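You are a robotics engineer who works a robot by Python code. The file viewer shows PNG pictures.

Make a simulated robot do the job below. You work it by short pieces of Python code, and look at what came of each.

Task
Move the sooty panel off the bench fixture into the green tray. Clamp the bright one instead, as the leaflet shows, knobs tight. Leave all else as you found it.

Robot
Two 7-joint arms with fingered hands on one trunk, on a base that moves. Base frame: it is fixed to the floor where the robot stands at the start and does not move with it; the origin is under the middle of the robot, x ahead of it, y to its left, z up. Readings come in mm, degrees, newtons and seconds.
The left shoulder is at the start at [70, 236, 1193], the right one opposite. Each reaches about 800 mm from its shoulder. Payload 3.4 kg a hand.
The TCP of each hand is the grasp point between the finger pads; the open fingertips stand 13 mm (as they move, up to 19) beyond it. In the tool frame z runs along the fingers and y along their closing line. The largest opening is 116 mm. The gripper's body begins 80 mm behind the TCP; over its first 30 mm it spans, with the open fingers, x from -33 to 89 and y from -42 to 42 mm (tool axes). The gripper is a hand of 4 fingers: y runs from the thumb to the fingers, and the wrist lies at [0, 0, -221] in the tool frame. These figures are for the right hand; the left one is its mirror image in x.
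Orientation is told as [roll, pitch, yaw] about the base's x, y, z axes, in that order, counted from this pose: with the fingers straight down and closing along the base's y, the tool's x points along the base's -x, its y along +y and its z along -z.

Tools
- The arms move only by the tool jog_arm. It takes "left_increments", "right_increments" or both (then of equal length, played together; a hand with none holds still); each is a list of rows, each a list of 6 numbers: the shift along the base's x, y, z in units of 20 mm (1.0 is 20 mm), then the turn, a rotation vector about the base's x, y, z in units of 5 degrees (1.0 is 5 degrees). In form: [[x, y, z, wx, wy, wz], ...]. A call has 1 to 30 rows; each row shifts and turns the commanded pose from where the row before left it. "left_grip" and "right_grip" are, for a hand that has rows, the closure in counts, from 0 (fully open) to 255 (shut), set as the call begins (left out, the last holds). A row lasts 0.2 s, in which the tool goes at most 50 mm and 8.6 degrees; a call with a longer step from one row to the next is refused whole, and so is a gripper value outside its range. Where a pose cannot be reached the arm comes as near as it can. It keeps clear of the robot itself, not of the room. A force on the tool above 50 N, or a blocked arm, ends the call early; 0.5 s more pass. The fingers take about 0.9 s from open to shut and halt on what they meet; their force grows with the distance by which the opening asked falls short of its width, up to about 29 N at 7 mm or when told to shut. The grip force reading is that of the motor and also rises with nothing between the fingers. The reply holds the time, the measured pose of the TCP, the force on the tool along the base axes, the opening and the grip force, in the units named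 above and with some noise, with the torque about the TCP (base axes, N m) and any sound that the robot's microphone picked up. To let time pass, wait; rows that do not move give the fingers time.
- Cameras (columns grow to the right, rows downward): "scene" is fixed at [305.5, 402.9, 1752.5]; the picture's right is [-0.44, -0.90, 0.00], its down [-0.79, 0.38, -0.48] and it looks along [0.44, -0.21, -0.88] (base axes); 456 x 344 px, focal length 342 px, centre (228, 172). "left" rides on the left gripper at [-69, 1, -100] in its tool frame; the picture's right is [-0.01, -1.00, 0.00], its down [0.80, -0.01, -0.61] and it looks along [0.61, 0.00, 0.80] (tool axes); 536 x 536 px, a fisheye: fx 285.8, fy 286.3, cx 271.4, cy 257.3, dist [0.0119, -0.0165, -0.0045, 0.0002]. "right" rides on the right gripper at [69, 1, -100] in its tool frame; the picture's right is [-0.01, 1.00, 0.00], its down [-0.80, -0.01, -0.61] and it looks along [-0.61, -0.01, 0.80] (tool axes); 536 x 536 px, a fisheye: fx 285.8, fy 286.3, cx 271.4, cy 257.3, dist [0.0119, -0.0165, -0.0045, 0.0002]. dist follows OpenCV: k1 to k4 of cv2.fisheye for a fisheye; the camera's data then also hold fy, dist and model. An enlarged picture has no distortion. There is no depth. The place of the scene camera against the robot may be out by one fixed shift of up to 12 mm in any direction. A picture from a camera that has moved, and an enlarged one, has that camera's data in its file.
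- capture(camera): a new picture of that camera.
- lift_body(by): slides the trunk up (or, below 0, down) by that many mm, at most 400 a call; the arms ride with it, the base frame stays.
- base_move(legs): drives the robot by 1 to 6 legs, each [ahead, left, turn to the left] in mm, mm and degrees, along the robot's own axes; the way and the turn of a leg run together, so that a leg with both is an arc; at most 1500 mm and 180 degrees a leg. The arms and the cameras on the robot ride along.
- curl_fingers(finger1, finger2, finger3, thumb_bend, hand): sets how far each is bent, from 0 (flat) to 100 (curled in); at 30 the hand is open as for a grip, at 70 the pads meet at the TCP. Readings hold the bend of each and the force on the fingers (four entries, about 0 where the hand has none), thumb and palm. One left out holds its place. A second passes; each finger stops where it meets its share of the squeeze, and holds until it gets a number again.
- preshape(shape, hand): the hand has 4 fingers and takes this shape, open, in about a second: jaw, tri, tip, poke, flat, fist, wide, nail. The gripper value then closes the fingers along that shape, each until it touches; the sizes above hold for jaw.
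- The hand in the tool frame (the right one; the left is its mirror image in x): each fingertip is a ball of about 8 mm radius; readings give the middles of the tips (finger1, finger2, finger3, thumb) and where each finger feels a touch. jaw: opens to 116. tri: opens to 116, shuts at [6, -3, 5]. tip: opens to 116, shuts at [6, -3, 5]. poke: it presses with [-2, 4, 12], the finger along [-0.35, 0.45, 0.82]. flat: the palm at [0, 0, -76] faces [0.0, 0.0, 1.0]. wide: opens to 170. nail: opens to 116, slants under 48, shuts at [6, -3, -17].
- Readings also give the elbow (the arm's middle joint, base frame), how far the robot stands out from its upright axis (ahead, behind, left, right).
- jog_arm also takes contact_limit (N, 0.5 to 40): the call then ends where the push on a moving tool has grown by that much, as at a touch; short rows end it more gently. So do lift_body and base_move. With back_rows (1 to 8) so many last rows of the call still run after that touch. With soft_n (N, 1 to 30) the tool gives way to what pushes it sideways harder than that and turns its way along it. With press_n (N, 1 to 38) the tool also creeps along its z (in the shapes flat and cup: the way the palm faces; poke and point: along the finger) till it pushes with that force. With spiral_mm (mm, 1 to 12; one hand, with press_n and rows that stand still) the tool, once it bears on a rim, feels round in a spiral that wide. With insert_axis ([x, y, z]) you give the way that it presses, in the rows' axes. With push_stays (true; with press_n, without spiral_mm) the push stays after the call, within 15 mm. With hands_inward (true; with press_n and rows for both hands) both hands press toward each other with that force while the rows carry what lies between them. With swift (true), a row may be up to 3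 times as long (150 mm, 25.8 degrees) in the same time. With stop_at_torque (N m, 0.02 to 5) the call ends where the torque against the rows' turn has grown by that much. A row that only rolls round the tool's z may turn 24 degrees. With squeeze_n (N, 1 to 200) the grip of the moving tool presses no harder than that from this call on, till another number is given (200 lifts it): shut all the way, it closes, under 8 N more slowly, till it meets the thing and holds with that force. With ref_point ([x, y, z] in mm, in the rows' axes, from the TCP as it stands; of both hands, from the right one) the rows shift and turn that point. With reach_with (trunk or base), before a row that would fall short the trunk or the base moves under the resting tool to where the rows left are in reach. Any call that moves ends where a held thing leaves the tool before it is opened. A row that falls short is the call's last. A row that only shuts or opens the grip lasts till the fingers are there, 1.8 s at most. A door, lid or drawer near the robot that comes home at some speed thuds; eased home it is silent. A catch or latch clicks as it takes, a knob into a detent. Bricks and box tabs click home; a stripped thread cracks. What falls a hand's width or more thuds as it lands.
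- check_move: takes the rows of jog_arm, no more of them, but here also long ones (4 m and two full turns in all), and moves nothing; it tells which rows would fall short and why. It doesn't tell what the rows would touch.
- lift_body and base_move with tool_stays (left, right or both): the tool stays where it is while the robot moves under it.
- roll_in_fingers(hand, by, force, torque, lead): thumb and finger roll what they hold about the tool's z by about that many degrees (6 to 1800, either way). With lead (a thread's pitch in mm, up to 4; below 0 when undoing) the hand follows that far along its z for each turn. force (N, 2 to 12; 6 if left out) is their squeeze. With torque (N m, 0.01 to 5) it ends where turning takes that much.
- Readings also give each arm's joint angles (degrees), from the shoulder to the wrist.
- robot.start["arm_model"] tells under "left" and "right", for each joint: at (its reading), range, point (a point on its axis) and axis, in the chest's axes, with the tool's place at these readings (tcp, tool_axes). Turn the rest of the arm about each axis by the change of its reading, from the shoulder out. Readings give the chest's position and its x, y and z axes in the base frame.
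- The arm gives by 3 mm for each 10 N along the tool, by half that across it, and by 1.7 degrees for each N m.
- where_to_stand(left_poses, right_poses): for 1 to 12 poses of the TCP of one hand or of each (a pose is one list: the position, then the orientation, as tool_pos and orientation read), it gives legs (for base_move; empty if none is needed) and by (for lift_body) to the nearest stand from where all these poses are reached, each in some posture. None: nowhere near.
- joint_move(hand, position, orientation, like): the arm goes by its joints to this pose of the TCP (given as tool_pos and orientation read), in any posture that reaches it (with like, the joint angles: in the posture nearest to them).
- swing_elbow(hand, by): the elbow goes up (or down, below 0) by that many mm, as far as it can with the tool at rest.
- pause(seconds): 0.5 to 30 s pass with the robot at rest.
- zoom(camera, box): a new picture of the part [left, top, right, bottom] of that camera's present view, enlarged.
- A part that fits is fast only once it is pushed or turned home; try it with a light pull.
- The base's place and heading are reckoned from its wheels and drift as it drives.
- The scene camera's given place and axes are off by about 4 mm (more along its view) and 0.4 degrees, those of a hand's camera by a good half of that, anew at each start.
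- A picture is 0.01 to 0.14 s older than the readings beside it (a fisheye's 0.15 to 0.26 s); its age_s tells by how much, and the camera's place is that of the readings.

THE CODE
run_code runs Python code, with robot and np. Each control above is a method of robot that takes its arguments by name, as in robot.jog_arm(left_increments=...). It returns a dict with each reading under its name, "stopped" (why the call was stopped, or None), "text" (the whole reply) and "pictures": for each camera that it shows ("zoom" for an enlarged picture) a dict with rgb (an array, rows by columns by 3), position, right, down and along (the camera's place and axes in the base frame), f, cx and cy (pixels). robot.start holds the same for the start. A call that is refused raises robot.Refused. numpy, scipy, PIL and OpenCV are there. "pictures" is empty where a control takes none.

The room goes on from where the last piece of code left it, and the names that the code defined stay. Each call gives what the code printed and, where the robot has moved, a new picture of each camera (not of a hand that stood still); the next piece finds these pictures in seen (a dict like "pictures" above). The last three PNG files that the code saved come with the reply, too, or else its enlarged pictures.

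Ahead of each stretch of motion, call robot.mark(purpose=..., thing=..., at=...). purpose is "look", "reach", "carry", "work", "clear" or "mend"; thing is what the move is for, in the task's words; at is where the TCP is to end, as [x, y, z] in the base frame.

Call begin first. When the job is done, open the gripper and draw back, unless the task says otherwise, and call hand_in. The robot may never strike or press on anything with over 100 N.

Request:
begin()

```text
The code runs in /workdir/runs/start0.
t: 0.0
left_tool_pos: [328.8, 337.0, 1053.6]
left_orientation: [-0.2, 0.1, 0.0]
left_contact_force: [-0.3, 0.3, -0.3]
left_ft_torque: [0.01, 0.0, 0.01]
left_width: 116.1
left_grasp_force: 0.1
left_shape: jaw
left_bend: [30.0, 30.0, 30.0, 30.0]
left_finger forces: [0.1, 0.0, 0.0, 0.1, 0.0, 0.0]
left_fingertips: [[-19.1, 65.7, 4.7], [19.3, 66.3, 5.6], [18.6, -66.5, 4.4], [-19.3, -67.0, 4.4]]
left_joint angles: [11.6, 77.5, 10.6, 132.1, 95.8, -114.8, 133.5]
left_elbow: [111.1, 503.8, 1146.2]
right_tool_pos: [411.3, 3.5, 1113.3]
right_orientation: [-0.1, 0.0, -0.1]
right_contact_force: [-0.3, -0.6, 0.1]
right_ft_torque: [-0.01, 0.02, 0.01]
right_width: 115.9
right_grasp_force: 0.0
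right_shape: jaw
right_bend: [30.0, 30.0, 30.0, 30.0]
right_finger forces: [0.0, 0.1, 0.1, 0.1, 0.0, 0.0]
right_fingertips: [[19.0, 66.2, 4.8], [-18.8, 66.2, 4.9], [-19.2, -66.2, 5.3], [18.9, -66.0, 4.6]]
right_joint angles: [89.9, 11.4, -64.7, 93.4, 91.4, -115.2, -7.8]
right_elbow: [341.8, -265.3, 1204.5]
trunk travel left (down, up): [-700.0, 240.0]
robot x, y, heading: [-0.6, 0.2, -0.2]
stands out: [451.0, 263.0, 578.0, 329.0]
chest position: [2.9, 0.6, 1193.3]
chest axes: [[1.0, 0.0, -0.0023], [0.0, 1.0, -0.0014], [0.0023, 0.0014, 1.0]]
at 0 s; pictures: scene, right, left
```

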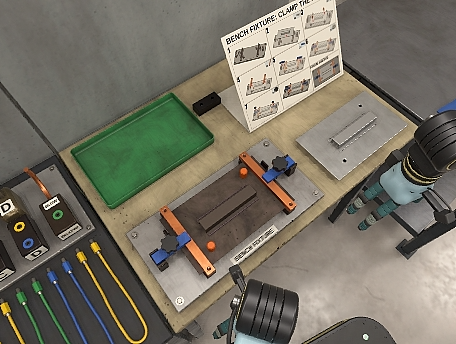

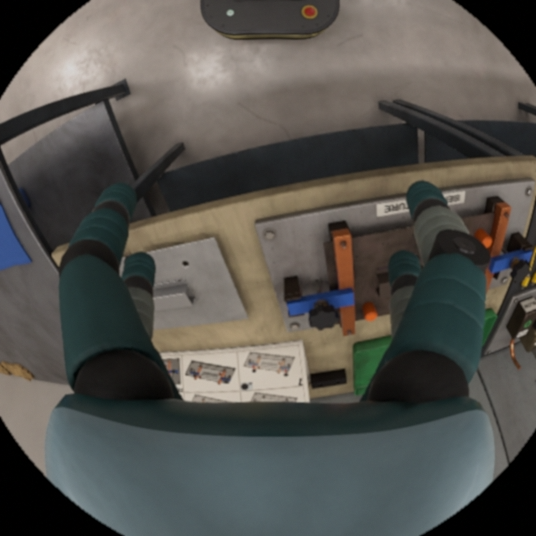

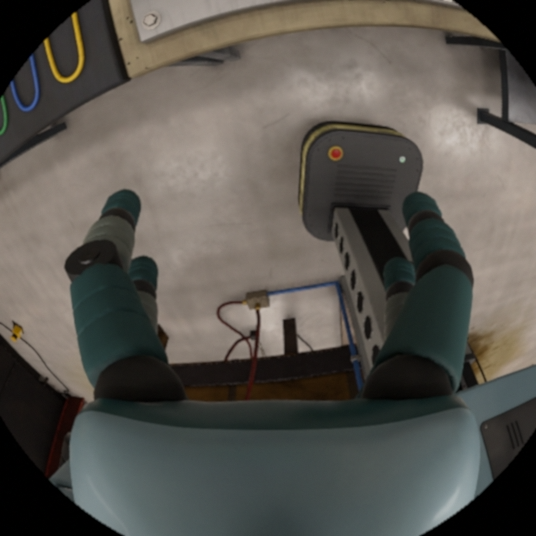

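```python
from PIL import Image
import cv2, os
print(os.getcwd())
print(robot.start.keys())
for k,v in robot.start['pictures'].items():
    print(k,{a:b for a,b in v.items() if a!='rgb'})
z=robot.zoom(camera='scene',box=[215,0,355,135])
print({a:b for a,b in z['pictures']['zoom'].items() if a!='rgb'}, z['pictures']['zoom']['rgb'].shape)
z2=robot.zoom(camera='scene',box=[120,130,330,315])
z3=robot.zoom(camera='scene',box=[290,80,420,190])
print(robot.start['arm_model'])
```

```text
/workdir/runs/start0
dict_keys(['stopped', 'text', 't', 'left_tool_pos', 'left_orientation', 'left_contact_force', 'left_ft_torque', 'left_width', 'left_grasp_force', 'left_shape', 'left_bend', 'left_finger forces', 'left_fingertips', 'left_joint angles', 'left_elbow', 'right_tool_pos', 'right_orientation', 'right_contact_force', 'right_ft_torque', 'right_width', 'right_grasp_force', 'right_shape', 'right_bend', 'right_finger forces', 'right_fingertips', 'right_joint angles', 'right_elbow', 'trunk travel left (down, up)', 'robot x, y, heading', 'stands out', 'chest position', 'chest axes', 'pictures', 'arm_model'])
scene {'position': array([ 305.5,  402.9, 1752.5]), 'right': array([-0.4352, -0.9003,  0.    ]), 'down': array([-0.788 ,  0.3809, -0.4838]), 'along': array([ 0.4356, -0.2105, -0.8752]), 'f': 341.6, 'cx': 228.0, 'cy': 172.0, 'age_s': 0.093}
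right {'position': array([ 342.9,    4.9, 1212.9]), 'right': array([ 0.0087,  1.    , -0.0024]), 'down': array([ 0.795 , -0.0055,  0.6066]), 'along': array([ 0.6065, -0.0072, -0.795 ]), 'f': 285.8, 'cx': 271.4, 'cy': 257.3, 'fy': 286.3, 'dist': array([ 0.0119, -0.0165, -0.0045,  0.0002]), 'model': 'fisheye', 'age_s': 0.204}
left {'position': array([ 398.8,  337. , 1154.3]), 'right': array([ 9.5e-03, -1.0e+00, -1.0e-04]), 'down': array([-0.7935, -0.0076,  0.6085]), 'along': array([-0.6084, -0.0057, -0.7936]), 'f': 285.8, 'cx': 271.4, 'cy': 257.3, 'fy': 286.3, 'dist': array([ 0.0119, -0.0165, -0.0045,  0.0002]), 'model': 'fisheye', 'age_s': 0.221}
{'position': array([ 305.5,  402.9, 1752.5]), 'right': array([-0.4352, -0.9003,  0.    ]), 'down': array([-0.788 ,  0.3809, -0.4838]), 'along': array([ 0.4356, -0.2105, -0.8752]), 'f': 870.4, 'cx': 82.8, 'cy': 438.3, 'age_s': 0.093} (344, 456, 3)
{'left': {'at': [11.61, 77.46, 10.6, 132.09, 95.78, -114.79, 133.47], 'range': [[-66.0, 170.0], [-23.0, 147.0], [-147.0, 147.0], [2.0, 144.0], [-164.0, 164.0], [-115.0, 115.0], [-172.0, 172.0]], 'point': [[67.2, 167.6, 0.5], [67.2, 234.5, 0.6], [70.9, 314.6, -16.8], [105.9, 502.7, -46.5], [188.5, 463.5, -2.9], [324.1, 334.4, 83.9], [324.3, 334.5, 28.9]], 'axis': [[0.0, -1.0, -0.0014], [0.9791, -0.0003, 0.2035], [-0.0442, -0.9764, 0.2113], [0.3753, -0.2123, -0.9023], [-0.6574, 0.6252, -0.4206], [-0.6878, -0.7258, -0.0038], [-0.0036, -0.0018, 1.0]], 'slides': [False, False, False, False, False, False, False], 'tcp': [324.9, 334.8, -137.5], 'tool_axes': [[-1.0, -0.0002, -0.0036], [-0.0002, 1.0, 0.0018], [0.0036, 0.0018, -1.0]]}, 'right': {'at': [89.92, 11.37, -64.71, 93.35, 91.36, -115.22, -7.77], 'range': [[-66.0, 170.0], [-23.0, 147.0], [-147.0, 147.0], [2.0, 144.0], [-164.0, 164.0], [-115.0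, 115.0], [-172.0, 172.0]], 'point': [[67.3, -170.8, 0.0], [67.3, -237.7, -0.1], [147.7, -253.9, 0.0], [340.5, -266.2, 12.4], [380.5, -183.4, 54.7], [405.3, 1.5, 143.0], [405.5, 1.6, 88.0]], 'axis': [[0.0, -1.0, -0.0014], [0.001, 0.0014, -1.0], [0.9804, -0.1971, 0.0007], [-0.0851, -0.42, 0.9035], [0.1201, 0.8959, 0.4278], [0.9909, -0.1349, 0.0042], [0.0044, 0.0012, -1.0]], 'slides': [False, False, False, False, False, False, False], 'tcp': [406.3, 1.8, -78.5], 'tool_axes': [[-1.0, -0.0002, -0.0044], [-0.0002, 1.0, 0.0012], [0.0044, 0.0012, -1.0]]}}
at 0 s; pictures: 002_zoom.png, 003_zoom.png, 004_zoom.png
```

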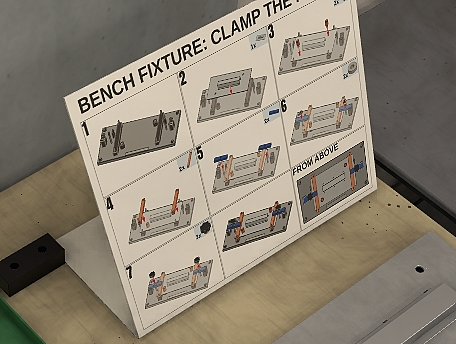

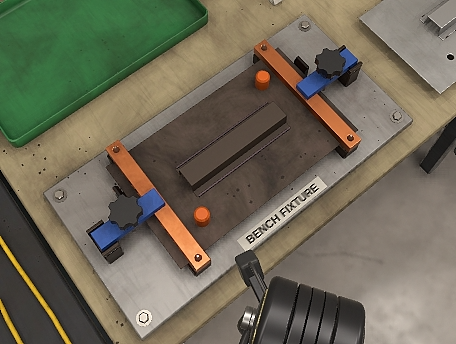

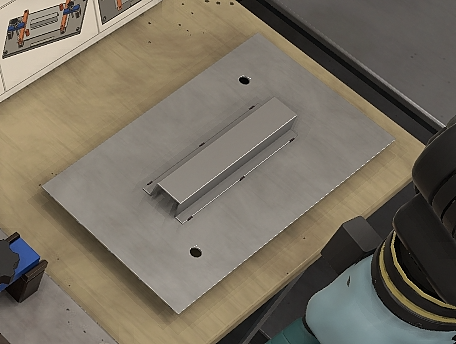

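```python
def zsave(cam,box,name,scale=2.5):
    z=robot.zoom(camera=cam,box=box)['pictures']['zoom']
    im=Image.fromarray(z['rgb'])
    im=im.resize((int(im.width*scale),int(im.height*scale)),Image.LANCZOS)
    im.save(name)
    return z
a=zsave('scene',[222,20,298,77],'a.png')
b=zsave('scene',[275,0,351,57],'b.png')
c=zsave('scene',[235,70,311,127],'c.png')
```

```text
at 0 s; pictures: a.png, b.png, c.png
```

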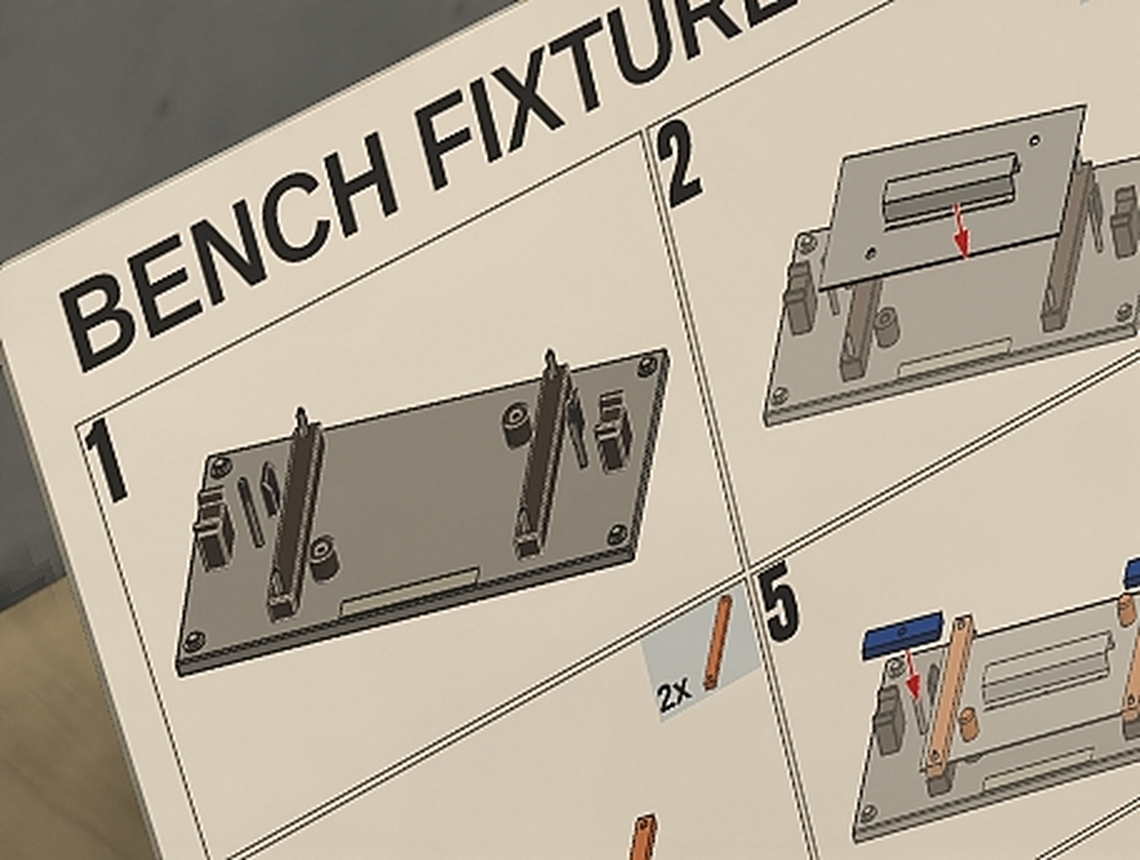

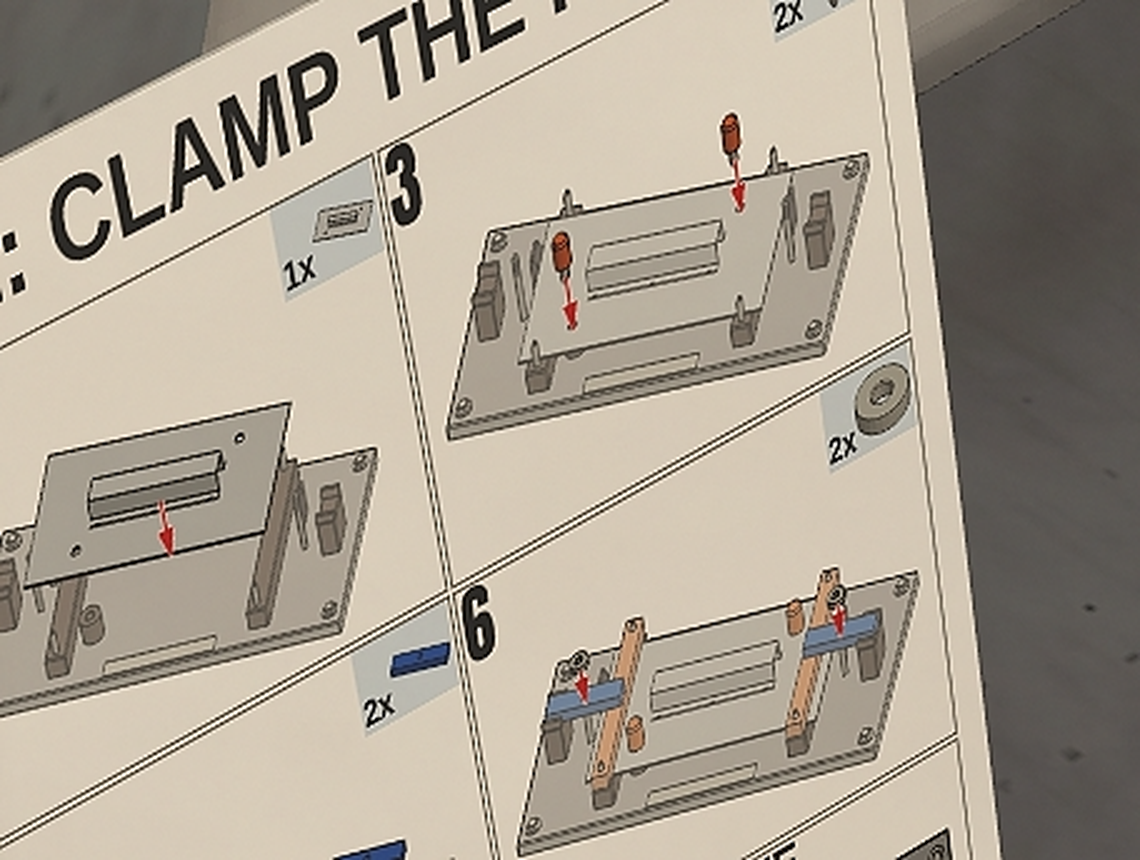

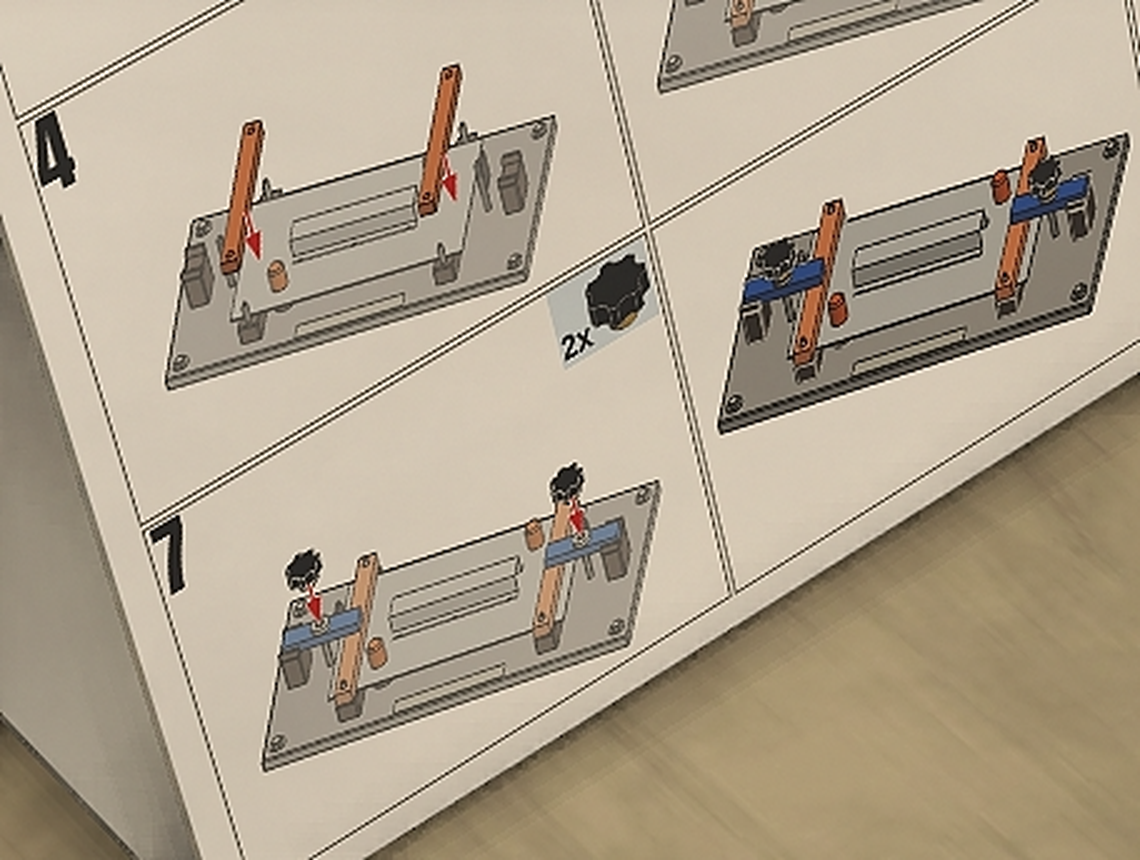

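```python
d=zsave('scene',[275,45,351,102],'a.png')
e=zsave('scene',[140,200,232,280],'b.png')
f=zsave('scene',[226,140,312,216],'c.png')
```

```text
at 0 s; pictures: a.png, b.png, c.png
```

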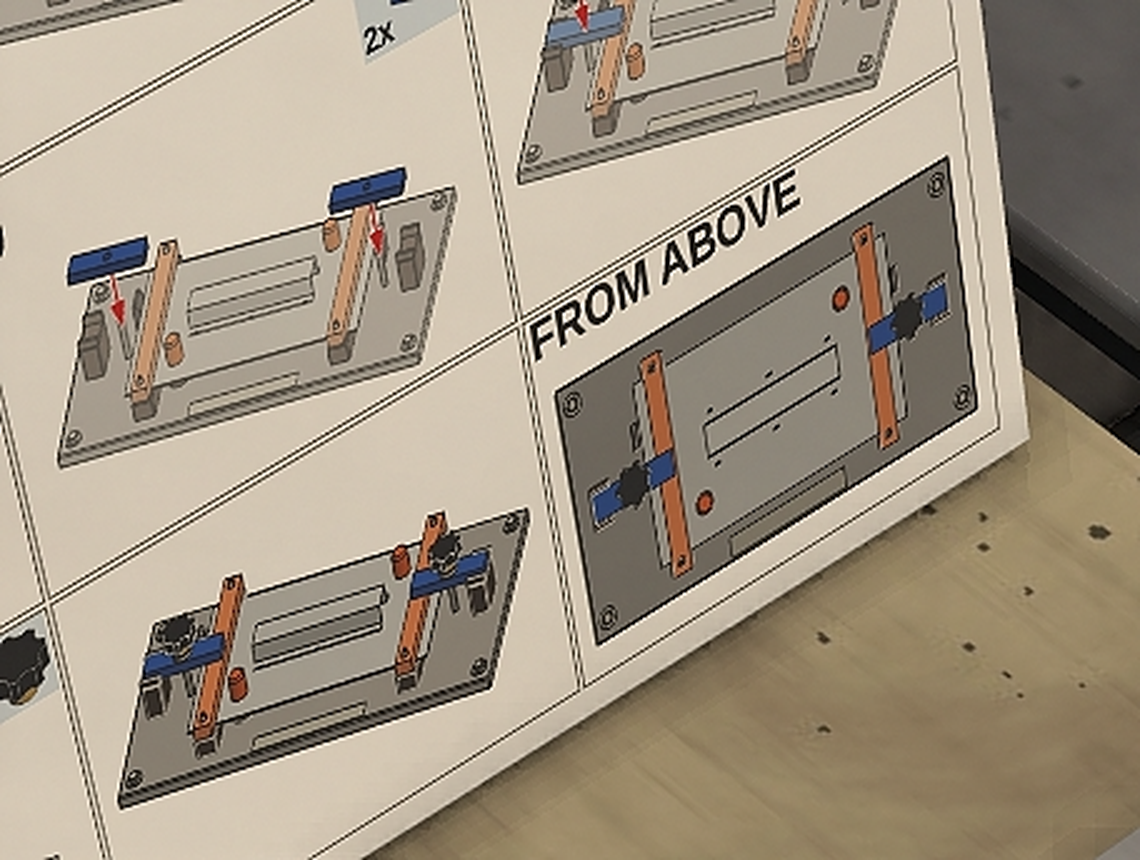

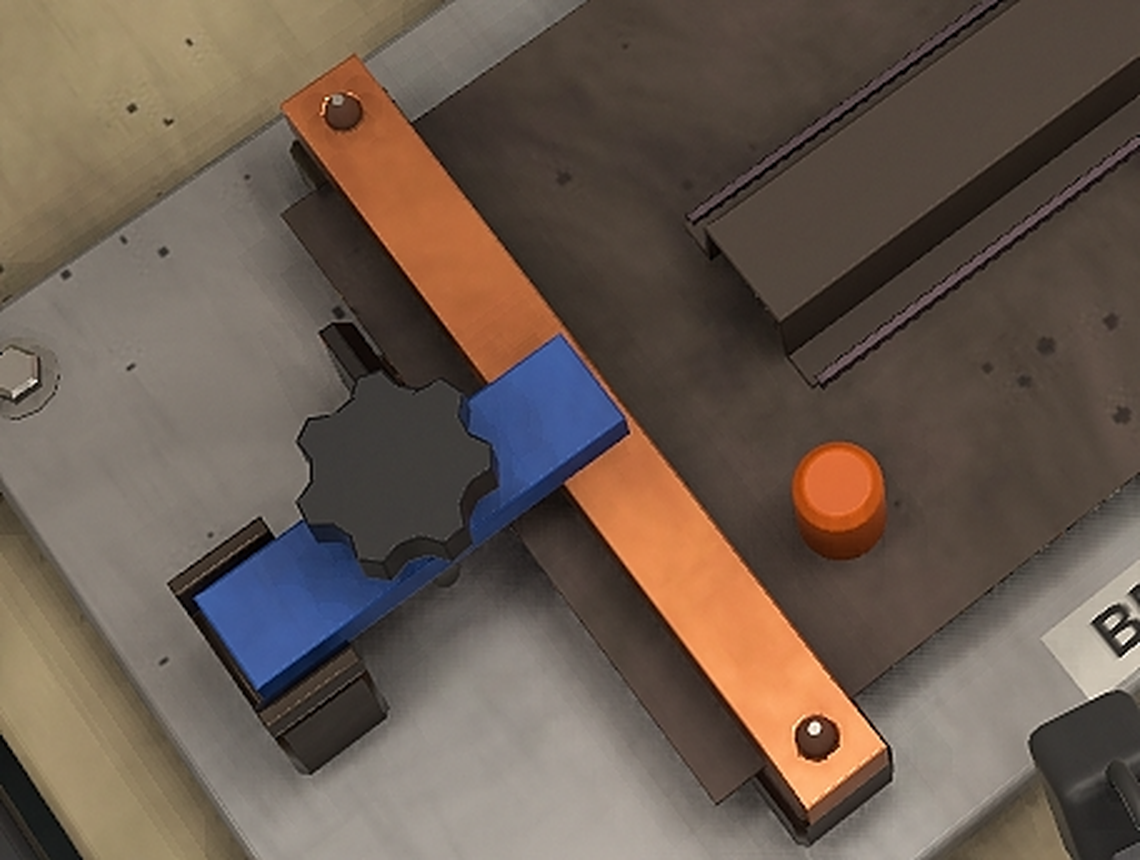

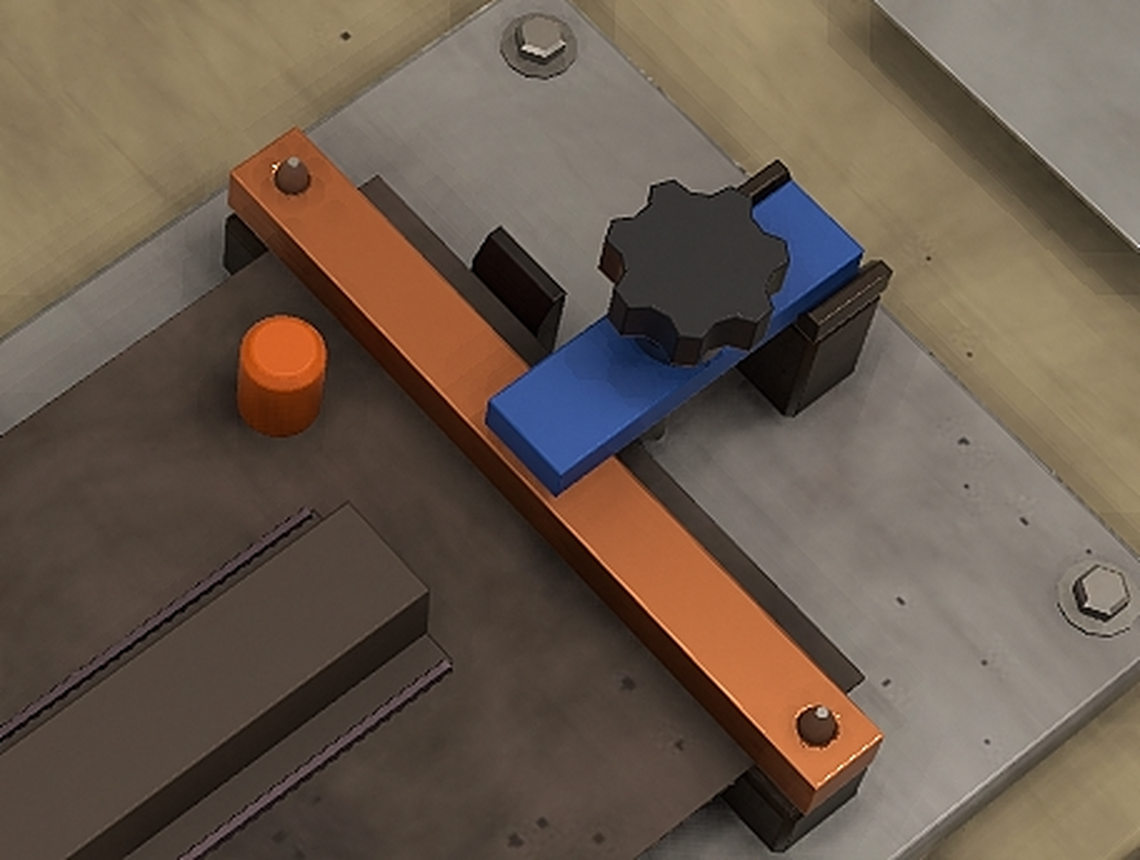

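```python
r1=zsave('right',[270,205,400,345],'a.png',2)
r2=zsave('right',[440,175,536,305],'b.png',2)
r3=zsave('right',[130,225,260,345],'c.png',2)
for z in (r1,r2,r3): print({a:b for a,b in z.items() if a!='rgb'}, z['rgb'].shape)
```

```text
{'position': array([ 342.9,    4.9, 1212.9]), 'right': array([ 0.0087,  1.    , -0.0024]), 'down': array([ 0.795 , -0.0055,  0.6066]), 'along': array([ 0.6065, -0.0072, -0.795 ]), 'f': 996.4, 'cx': 21.7, 'cy': 197.0, 'age_s': 0.204} (536, 536, 3)
{'position': array([ 342.9,    4.9, 1212.9]), 'right': array([ 0.0087,  1.    , -0.0024]), 'down': array([ 0.795 , -0.0055,  0.6066]), 'along': array([ 0.6065, -0.0072, -0.795 ]), 'f': 719.4, 'cx': -481.2, 'cy': 337.4, 'age_s': 0.204} (536, 536, 3)
{'position': array([ 342.9,    4.9, 1212.9]), 'right': array([ 0.0087,  1.    , -0.0024]), 'down': array([ 0.795 , -0.0055,  0.6066]), 'along': array([ 0.6065, -0.0072, -0.795 ]), 'f': 1035.2, 'cx': 577.1, 'cy': 152.7, 'age_s': 0.204} (536, 536, 3)
at 0 s; pictures: a.png, b.png, c.png
```

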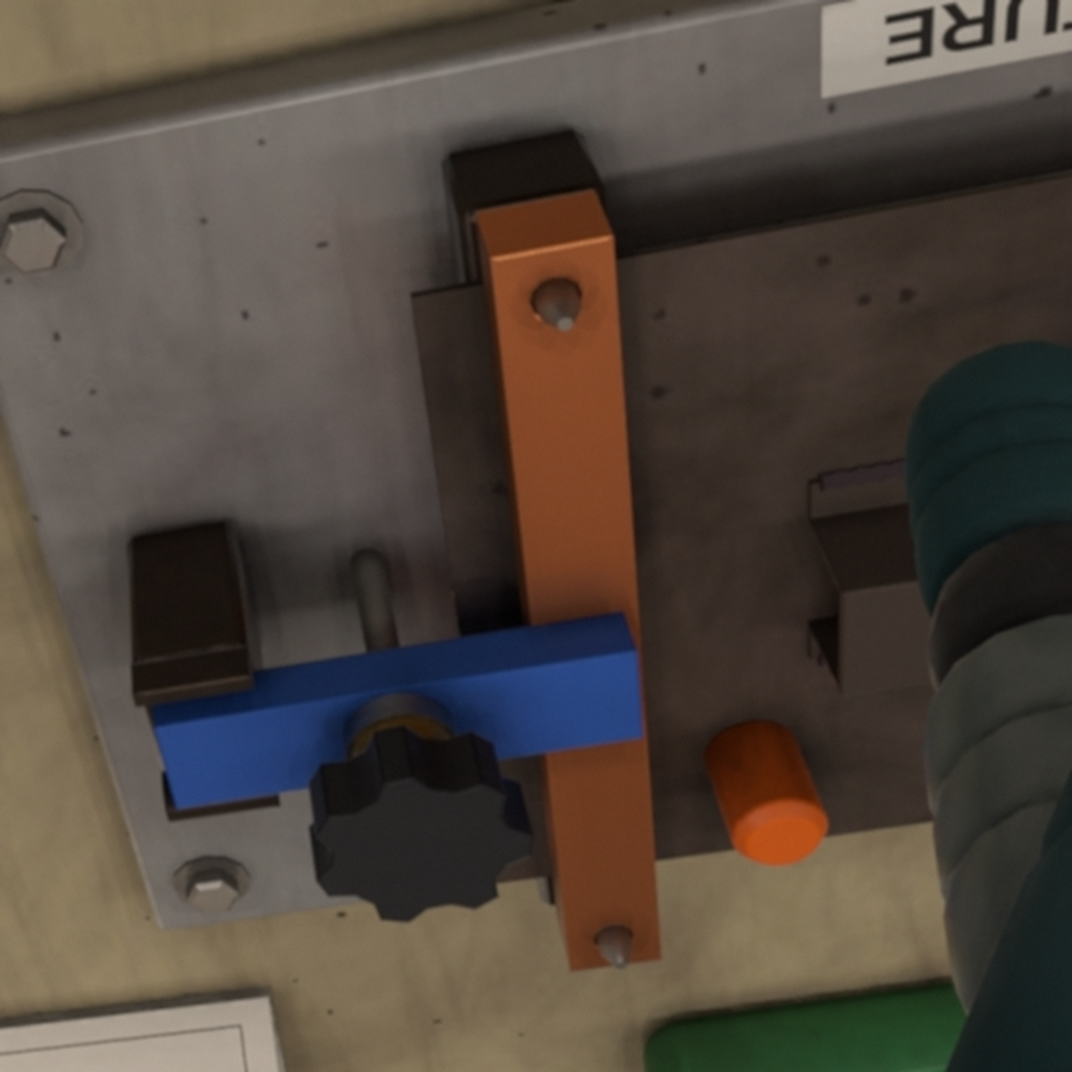

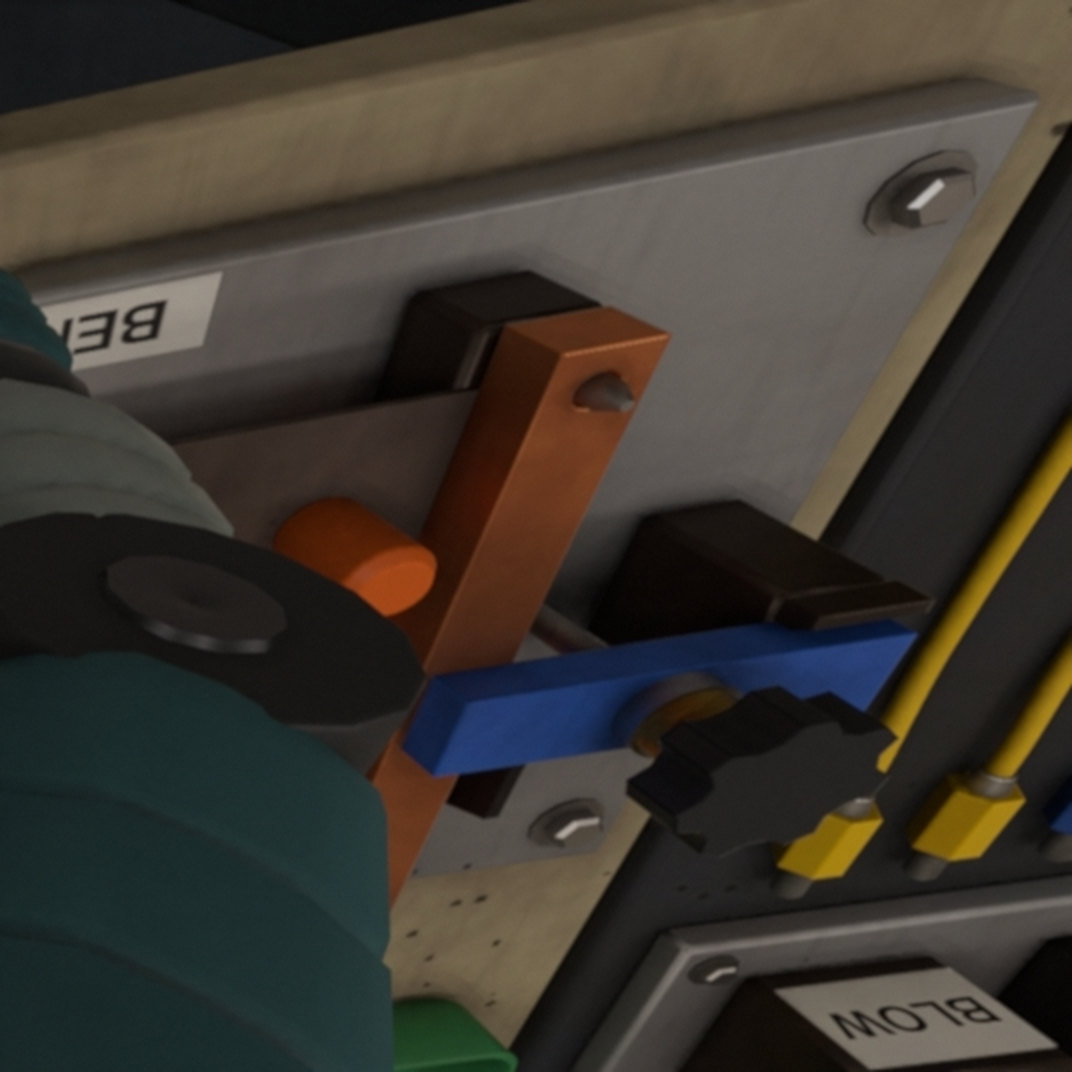

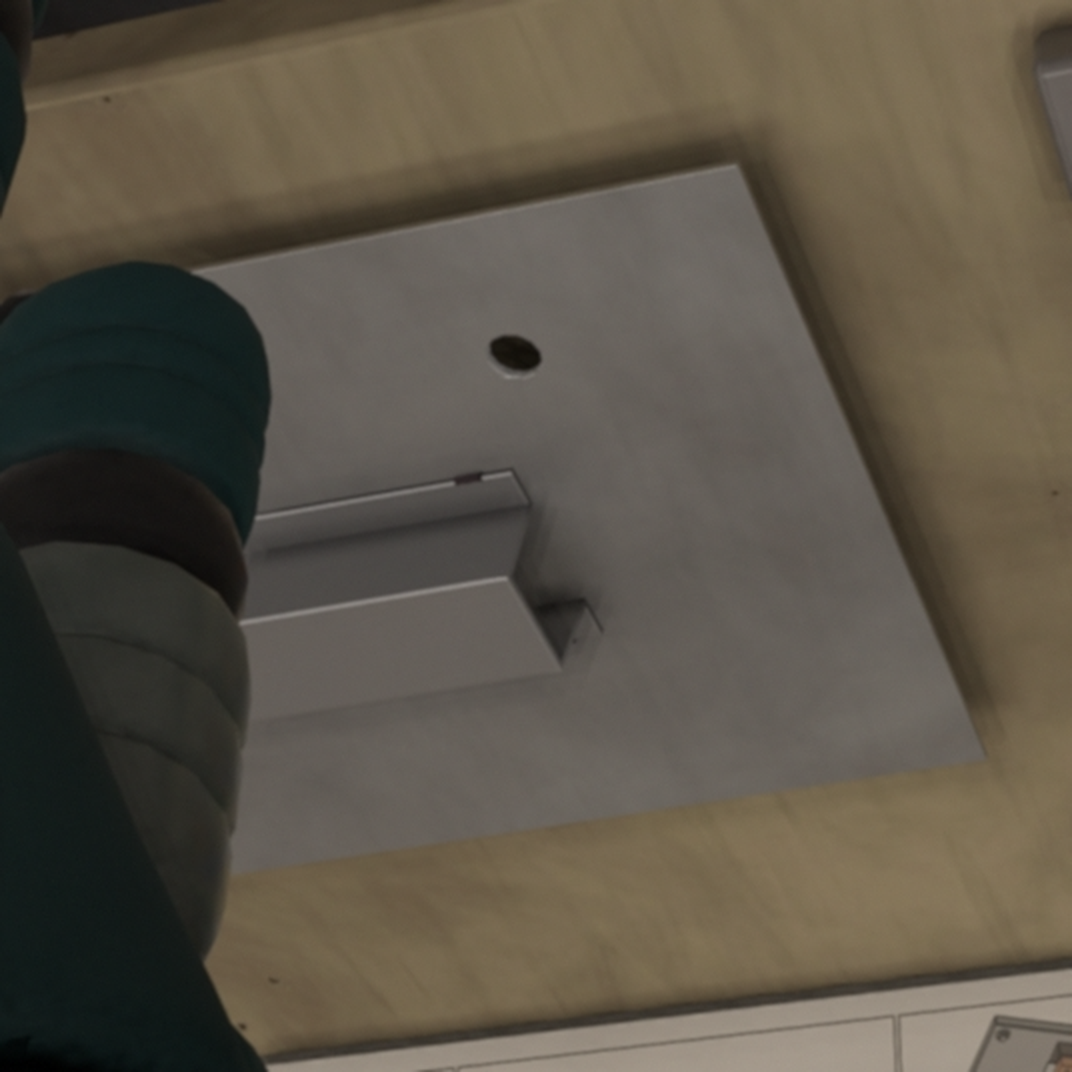

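```python
np.set_printoptions(precision=1,suppress=True,linewidth=160)
def ray(p,u,v,s=1.0):
    u=u/s; v=v/s
    if p.get('model')=='fisheye':
        K=np.array([[p['f'],0,p['cx']],[0,p['fy'],p['cy']],[0,0,1]])
        xy=cv2.fisheye.undistortPoints(np.array([[[u,v]]],float),K,np.array(p['dist'],float))[0,0]
        x,y=xy
    else:
        x=(u-p['cx'])/p['f']; y=(v-p['cy'])/p.get('fy',p['f'])
    d=np.array(p['along'])+x*np.array(p['right'])+y*np.array(p['down'])
    return np.array(p['position'],float),d/np.linalg.norm(d)
def tri(*rays):
    A=np.zeros((3,3));b=np.zeros(3)
    for o,d in rays:
        M=np.eye(3)-np.outer(d,d);A+=M;b+=M@o
    X=np.linalg.solve(A,b)
    err=[np.linalg.norm((np.eye(3)-np.outer(d,d))@(X-o)) for o,d in rays]
    return X,np.array(err)
def onz(r,z):
    o,d=r; return o+d*(z-o[2])/d[2]
def proj(p,X,s=1.0):
    X=np.array(X,float)-np.array(p['position'])
    c=np.array([X@p['right'],X@p['down'],X@p['along']])
    if p.get('model')=='fisheye':
        r=np.hypot(c[0],c[1]);th=np.arctan2(r,c[2]);k=p['dist']
        td=th*(1+k[0]*th**2+k[1]*th**4+k[2]*th**6+k[3]*th**8)
        return np.array([p['cx']+p['f']*td*c[0]/r,p['cy']+p['fy']*td*c[1]/r])*s
    return np.array([p['cx']+p['f']*c[0]/c[2],p['cy']+p.get('fy',p['f'])*c[1]/c[2]])*s
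P={}
def T(n,*a):
    X,er=tri(*a);P[n]=X;print(n,X,er)
T('R near dowel tip',ray(f,822,712,2.5),ray(r1,565,323,2))
T('R far dowel tip',ray(f,294,162,2.5),ray(r1,620,963,2))
T('R pin top',ray(f,284,346,2.5),ray(r1,779,836,2))
T('R knob top',ray(f,696,259,2.5),ray(r1,420,848,2))
T('R near bolt',ray(f,1104,588,2.5),ray(r1,32,243,2))
T('R far bolt',ray(f,542,35,2.5),ray(r1,212,893,2))
T('R bar near top in',ray(f,812,790,2.5),ray(r1,613,237,2))
T('R bar near top out',ray(f,883,736,2.5),ray(r1,491,259,2))
T('R bar near bot in',ray(f,808,815,2.5),ray(r1,597,190,2))
T('R bar far top in',ray(f,231,173,2.5),ray(r1,661,959,2))
T('R bar far top out',ray(f,296,127,2.5),ray(r1,570,970,2))
T('R blue near in top',ray(f,560,474,2.5),ray(r1,636,652,2))
T('R blue near in bot',ray(f,556,496,2.5),ray(r1,625,614,2))
T('R blue far in top',ray(f,489,402,2.5),ray(r1,642,738,2))
T('R blue near out top',ray(f,864,252,2.5),ray(r1,156,730,2))
T('R blue far out top',ray(f,792,181,2.5),ray(r1,176,808,2))
T('panel near R',ray(f,864,679,2.5),ray(r1,412,294,2))
T('hat near R top',ray(f,428,590,2.5),ray(r1,840,592,2))
T('hat far R top',ray(f,349,503,2.5),ray(r1,843,695,2))
T('hat near R bot',ray(f,428,633,2.5),ray(r1,812,519,2))
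T('R heel near bot in',ray(f,793,415,2.5),ray(r1,225,520,2))
T('R heel near top out',ray(f,890,268,2.5),ray(r1,135,700,2))
T('L near dowel tip',ray(e,815,728,2.5),ray(r2,630,404,2))
T('L pin top',ray(e,839,483,2.5),ray(r2,397,580,2))
T('L knob top',ray(e,395,468,2.5),ray(r2,785,778,2))
T('L bar near top in',ray(e,888,745,2.5),ray(r2,560,354,2))
T('L bar near top out',ray(e,810,808,2.5),ray(r2,669,336,2))
T('L blue near in top',ray(e,627,418,2.5),ray(r2,467,700,2))
T('L blue far in top',ray(e,560,333,2.5),ray(r2,435,777,2))
T('L blue near out top',ray(e,260,686,2.5),ray(r2,917,634,2))
T('L far bolt',ray(e,14,370,2.5),ray(r2,578,828,2))
zb=z3['pictures']['zoom']
T('B near L',ray(zb,178,314),ray(r3,738,165,2))
T('B far L',ray(zb,41,186),ray(r3,986,757,2))
T('B hole L',ray(zb,195.5,252),ray(r3,515,355,2))
T('B hat near L',ray(zb,179,203),ray(r3,508,577,2))
T('B hat far L',ray(zb,157,182),ray(r3,562,671,2))
```

```text
R near dowel tip [558.1  95.  918.1] [5.4 5.4]
R far dowel tip [749.3 137.1 915.2] [5.2 5.2]
R pin top [701.  164.4 917.4] [5.6 5.6]
R knob top [664.   74.4 950.7] [5.2 5.2]
R near bolt [571.1  -3.4 870.6] [5.8 5.8]
R far bolt [781.9  42.5 867.7] [5.3 5.3]
R bar near top in [544.8 103.7 909.6] [5.1 5.1]
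R bar near top out [549.2  82.  909.9] [5.2 5.2]
R bar near bot in [543.1 103.3 896.6] [5.4 5.4]
R bar far top in [757.6 150.5 907.7] [4.9 4.9]
R bar far top out [763.3 129.  906.6] [5. 5.]
R blue near in top [639.2 121.  920.5] [5.2 5.2]
R blue near in bot [638.7 121.1 909.9] [5.2 5.2]
R blue far in top [664.5 126.8 920.4] [4.8 4.8]
R blue near out top [662.2  22.4 919.4] [4.8 4.8]
R blue far out top [688.5  27.5 918.3] [4.9 4.9]
panel near R [569.1  71.9 892.5] [5.4 5.4]
hat near R top [627.8 162.3 915. ] [5.1 5.1]
hat far R top [656.3 169.1 916.4] [5. 5.]
hat near R bot [625.2 162.  895.3] [5.1 5.1]
R heel near bot in [649.9  40.2 866.4] [5.6 5.6]
R heel near top out [656.5  17.8 916.3] [5.1 5.1]
L near dowel tip [498.2 360.1 918.9] [4.6 4.6]
L pin top [545.6 332.9 920.4] [5.6 5.6]
L knob top [582.6 423.3 952. ] [5.6 5.6]
L bar near top in [489.7 346.3 910.5] [4.4 4.4]
L bar near top out [485.  367.7 910.6] [4. 4.]
L blue near in top [581.8 370.9 921.2] [4.9 4.9]
L blue far in top [607.7 377.3 921.8] [4.8 4.8]
L blue near out top [560.3 468.9 922.2] [4.6 4.6]
L far bolt [676.2 501.7 870.8] [5.3 5.3]
B near L [576.1 -85.3 866.4] [5.3 5.3]
B far L [756.9 -45.9 865.3] [4.8 4.8]
B hole L [ 627.9 -142.4  861.2] [4.9 4.9]
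B hat near L [ 673.5 -147.3  882.9] [4.3 4.3]
B hat far L [ 702.1 -140.2  885.1] [4.7 4.7]
at 0 s; pictures: none, as the robot has not moved
```

```python
def projN(p,X):
    X=X-np.array(p['position'])
    c=np.stack([X@p['right'],X@p['down'],X@p['along']],-1)
    if p.get('model')=='fisheye':
        r=np.hypot(c[...,0],c[...,1])+1e-9;th=np.arctan2(r,c[...,2]);k=p['dist']
        td=th*(1+k[0]*th**2+k[1]*th**4+k[2]*th**6+k[3]*th**8)
        return p['cx']+p['f']*td*c[...,0]/r,p['cy']+p['fy']*td*c[...,1]/r
    return p['cx']+p['f']*c[...,0]/c[...,2],p['cy']+p.get('fy',p['f'])*c[...,1]/c[...,2]
TH=np.radians(12.4)
A=np.array([np.cos(TH),np.sin(TH),0]);B=np.array([-np.sin(TH),np.cos(TH),0]);Z=np.array([0,0,1.])
O=np.array([623.5,249,0.])
def W(a,b,z): return O+a*A+b*B+z*Z
def F(X): X=np.array(X,float)-O; return np.array([X@A,X@B,X[2]])
for k,v in P.items(): print(k,F(v))
def top(ps,z,ar,br,res,name,grid=50):
    aa=np.arange(ar[1],ar[0],-res);bb=np.arange(br[1],br[0],-res)
    X=O+aa[:,None,None]*A+bb[None,:,None]*B+z*Z
    out=np.zeros(X.shape,np.uint8)
    for p in ps:
        u,v=projN(p,X)
        im=cv2.remap(p['rgb'],(u-0.5).astype(np.float32),(v-0.5).astype(np.float32),cv2.INTER_CUBIC,borderMode=cv2.BORDER_REPLICATE)
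        m=(u>0.5)&(v>0.5)&(u<p['rgb'].shape[1]-0.5)&(v<p['rgb'].shape[0]-0.5)
        out[m]=im[m]
    if grid:
        ov=out.copy()
        for a in np.arange(np.ceil(ar[0]/grid)*grid,ar[1],grid):
            r=int(round((ar[1]-a)/res));cv2.line(ov,(0,r),(out.shape[1],r),(255,255,0),1);cv2.putText(out,str(int(a)),(2,r-2),0,0.4,(0,255,255),1)
        for b in np.arange(np.ceil(br[0]/grid)*grid,br[1],grid):
            c=int(round((br[1]-b)/res));cv2.line(ov,(c,0),(c,out.shape[0]),(255,255,0),1);cv2.putText(out,str(int(b)),(c+2,10),0,0.4,(0,255,255),1)
        out=cv2.addWeighted(out,0.75,ov,0.25,0)
    if name: Image.fromarray(out).save(name)
    return out
S0=[robot.start['pictures']['scene']]
for x0 in (40,165,290):
    for y0 in (40,130,220):
        S0.append(robot.zoom(camera='scene',box=[x0,y0,x0+150,y0+113])['pictures']['zoom'])
top(S0,857,(-220,480),(-680,380),0.75,'a.png');
zz=zsave('scene',[180,80,240,125],'b.png',1.5)
zz2=zsave('right',[290,330,400,410],'c.png',1.5)
```

```text
R near dowel tip [ -97.  -136.4  918.1]
R far dowel tip [  98.9 -136.3  915.2]
R pin top [ 57.5 -99.3 917.4]
R knob top [   2.1 -179.2  950.7]
R near bolt [-105.4 -235.2  870.6]
R far bolt [ 110.4 -235.7  867.7]
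R bar near top in [-108.1 -125.   909.6]
R bar near top out [-108.4 -147.2  909.9]
R bar near bot in [-109.8 -125.   896.6]
R bar far top in [ 109.8 -125.   907.7]
R bar far top out [ 110.8 -147.3  906.6]
R blue near in top [ -12.1 -128.4  920.5]
R blue near in bot [ -12.7 -128.1  909.9]
R blue far in top [  13.9 -128.1  920.4]
R blue near out top [ -10.9 -229.6  919.4]
R blue far out top [  15.9 -230.3  918.3]
panel near R [ -91.1 -161.3  892.5]
hat near R top [-14.4 -85.6 915. ]
hat far R top [ 14.8 -85.1 916.4]
hat near R bot [-17.1 -85.4 895.3]
R heel near bot in [ -19.  -209.6  866.4]
R heel near top out [ -17.4 -232.9  916.3]
L near dowel tip [-98.5 135.4 918.9]
L pin top [-58.1  98.6 920.4]
L knob top [ -2.5 179.1 952. ]
L bar near top in [-109.8  123.7  910.5]
L bar near top out [-109.7  145.7  910.6]
L blue near in top [-14.6 128.1 921.2]
L blue far in top [ 12.1 128.7 921.8]
L blue near out top [-14.5 228.3 922.2]
L far bolt [105.7 235.5 870.8]
B near L [-118.1 -316.4  866.4]
B far L [  67.  -316.7  865.3]
B hole L [ -79.8 -383.2  861.2]
B hat near L [ -36.3 -397.8  882.9]
B hat far L [  -6.8 -397.   885.1]
at 0 s; pictures: a.png, b.png, c.png
```

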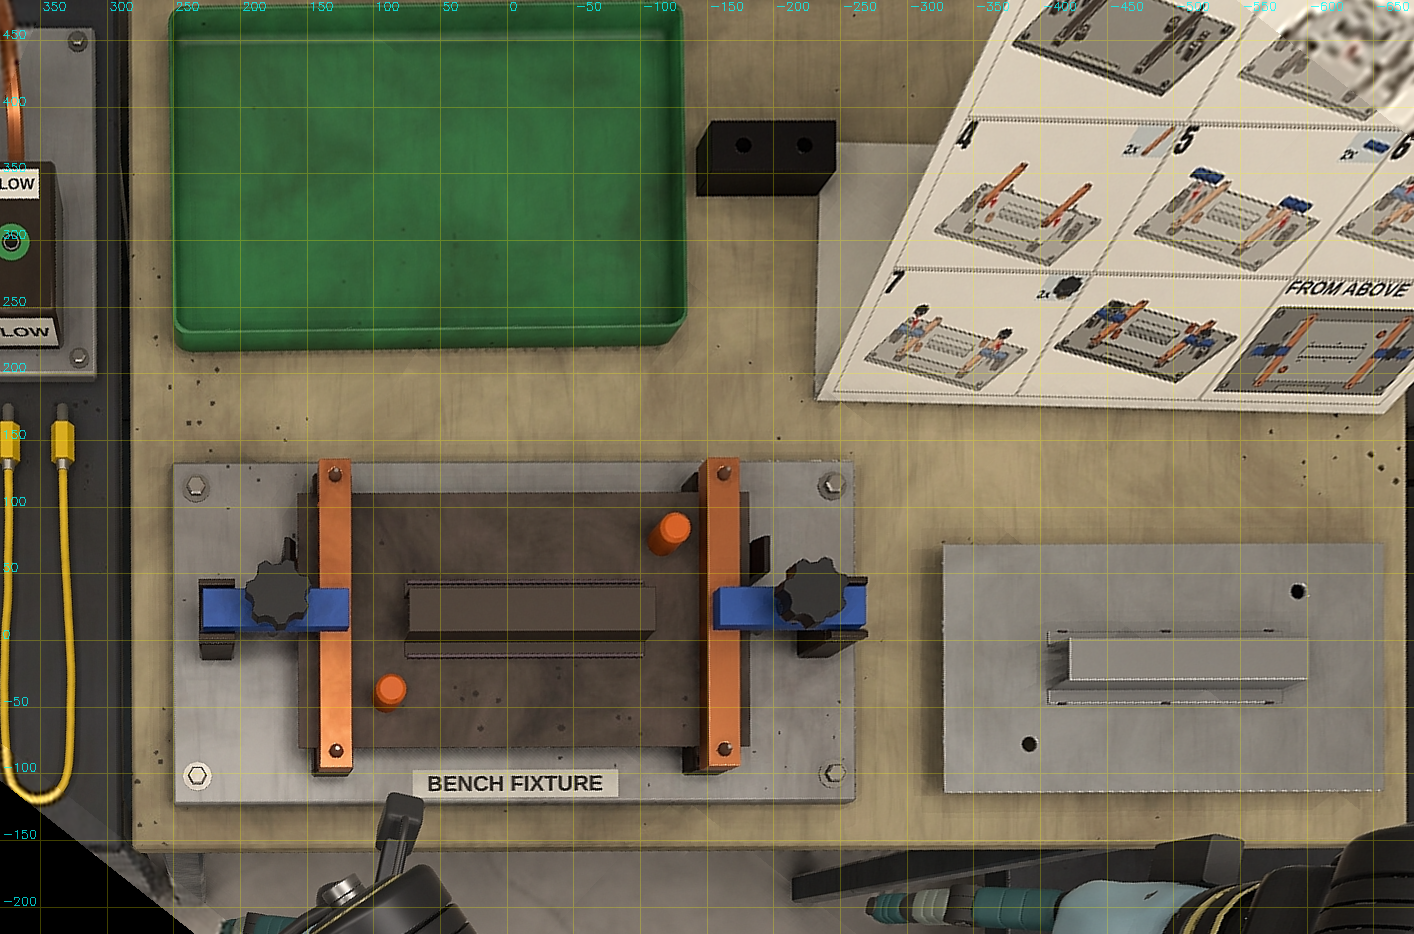

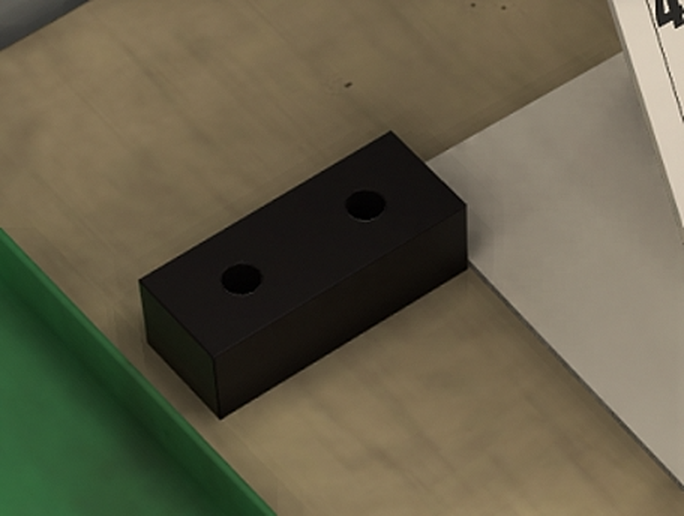

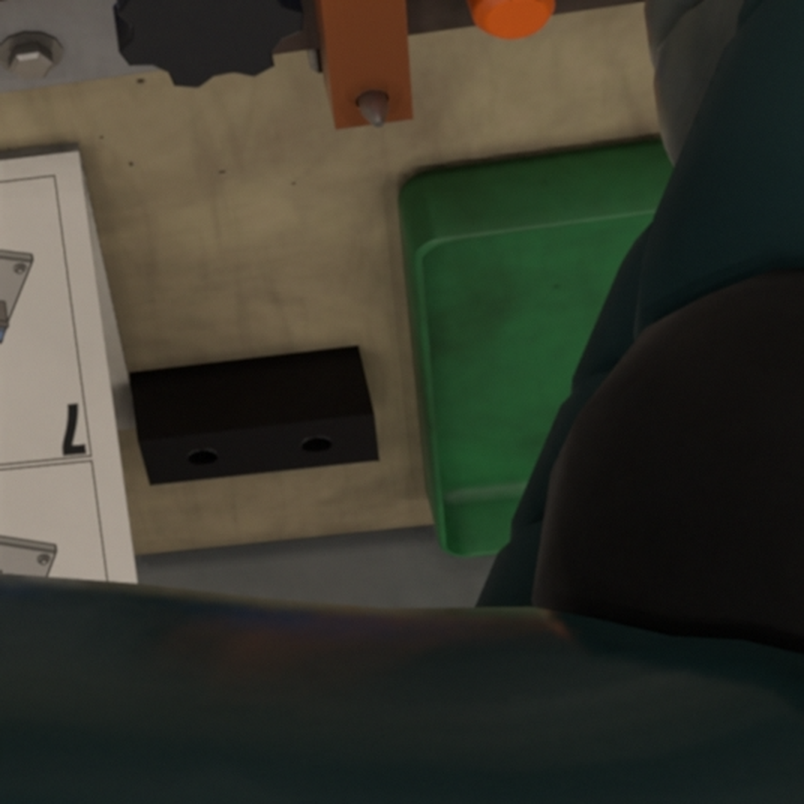

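```python
pl=robot.start['pictures']['left'];pr=robot.start['pictures']['right'];ps=robot.start['pictures']['scene']
a_=zsave('right',[100,0,536,260],'a.png',2)
b_=zsave('left',[200,0,536,300],'b.png',2)
c_=zsave('scene',[280,150,456,344],'c.png',2)
for nm,poses in (('fix',([list(W(0,179,950))+[0,0,12.4],list(W(170,200,870))+[0,0,12.4],list(W(330,60,890))+[0,0,12.4]],[list(W(0,-179,950))+[0,0,12.4],list(W(345,-165,910))+[0,0,12.4],list(W(-20,-480,880))+[0,0,12.4]])),):
    r=robot.where_to_stand(left_poses=poses[0],right_poses=poses[1]);print(r['text'])
```

```text
legs: [[525.0, 75.0, 0.0], [0.0, 0.0, 15.0]]
by: 200.0
at 0 s; pictures: scene, a.png, b.png, c.png
```

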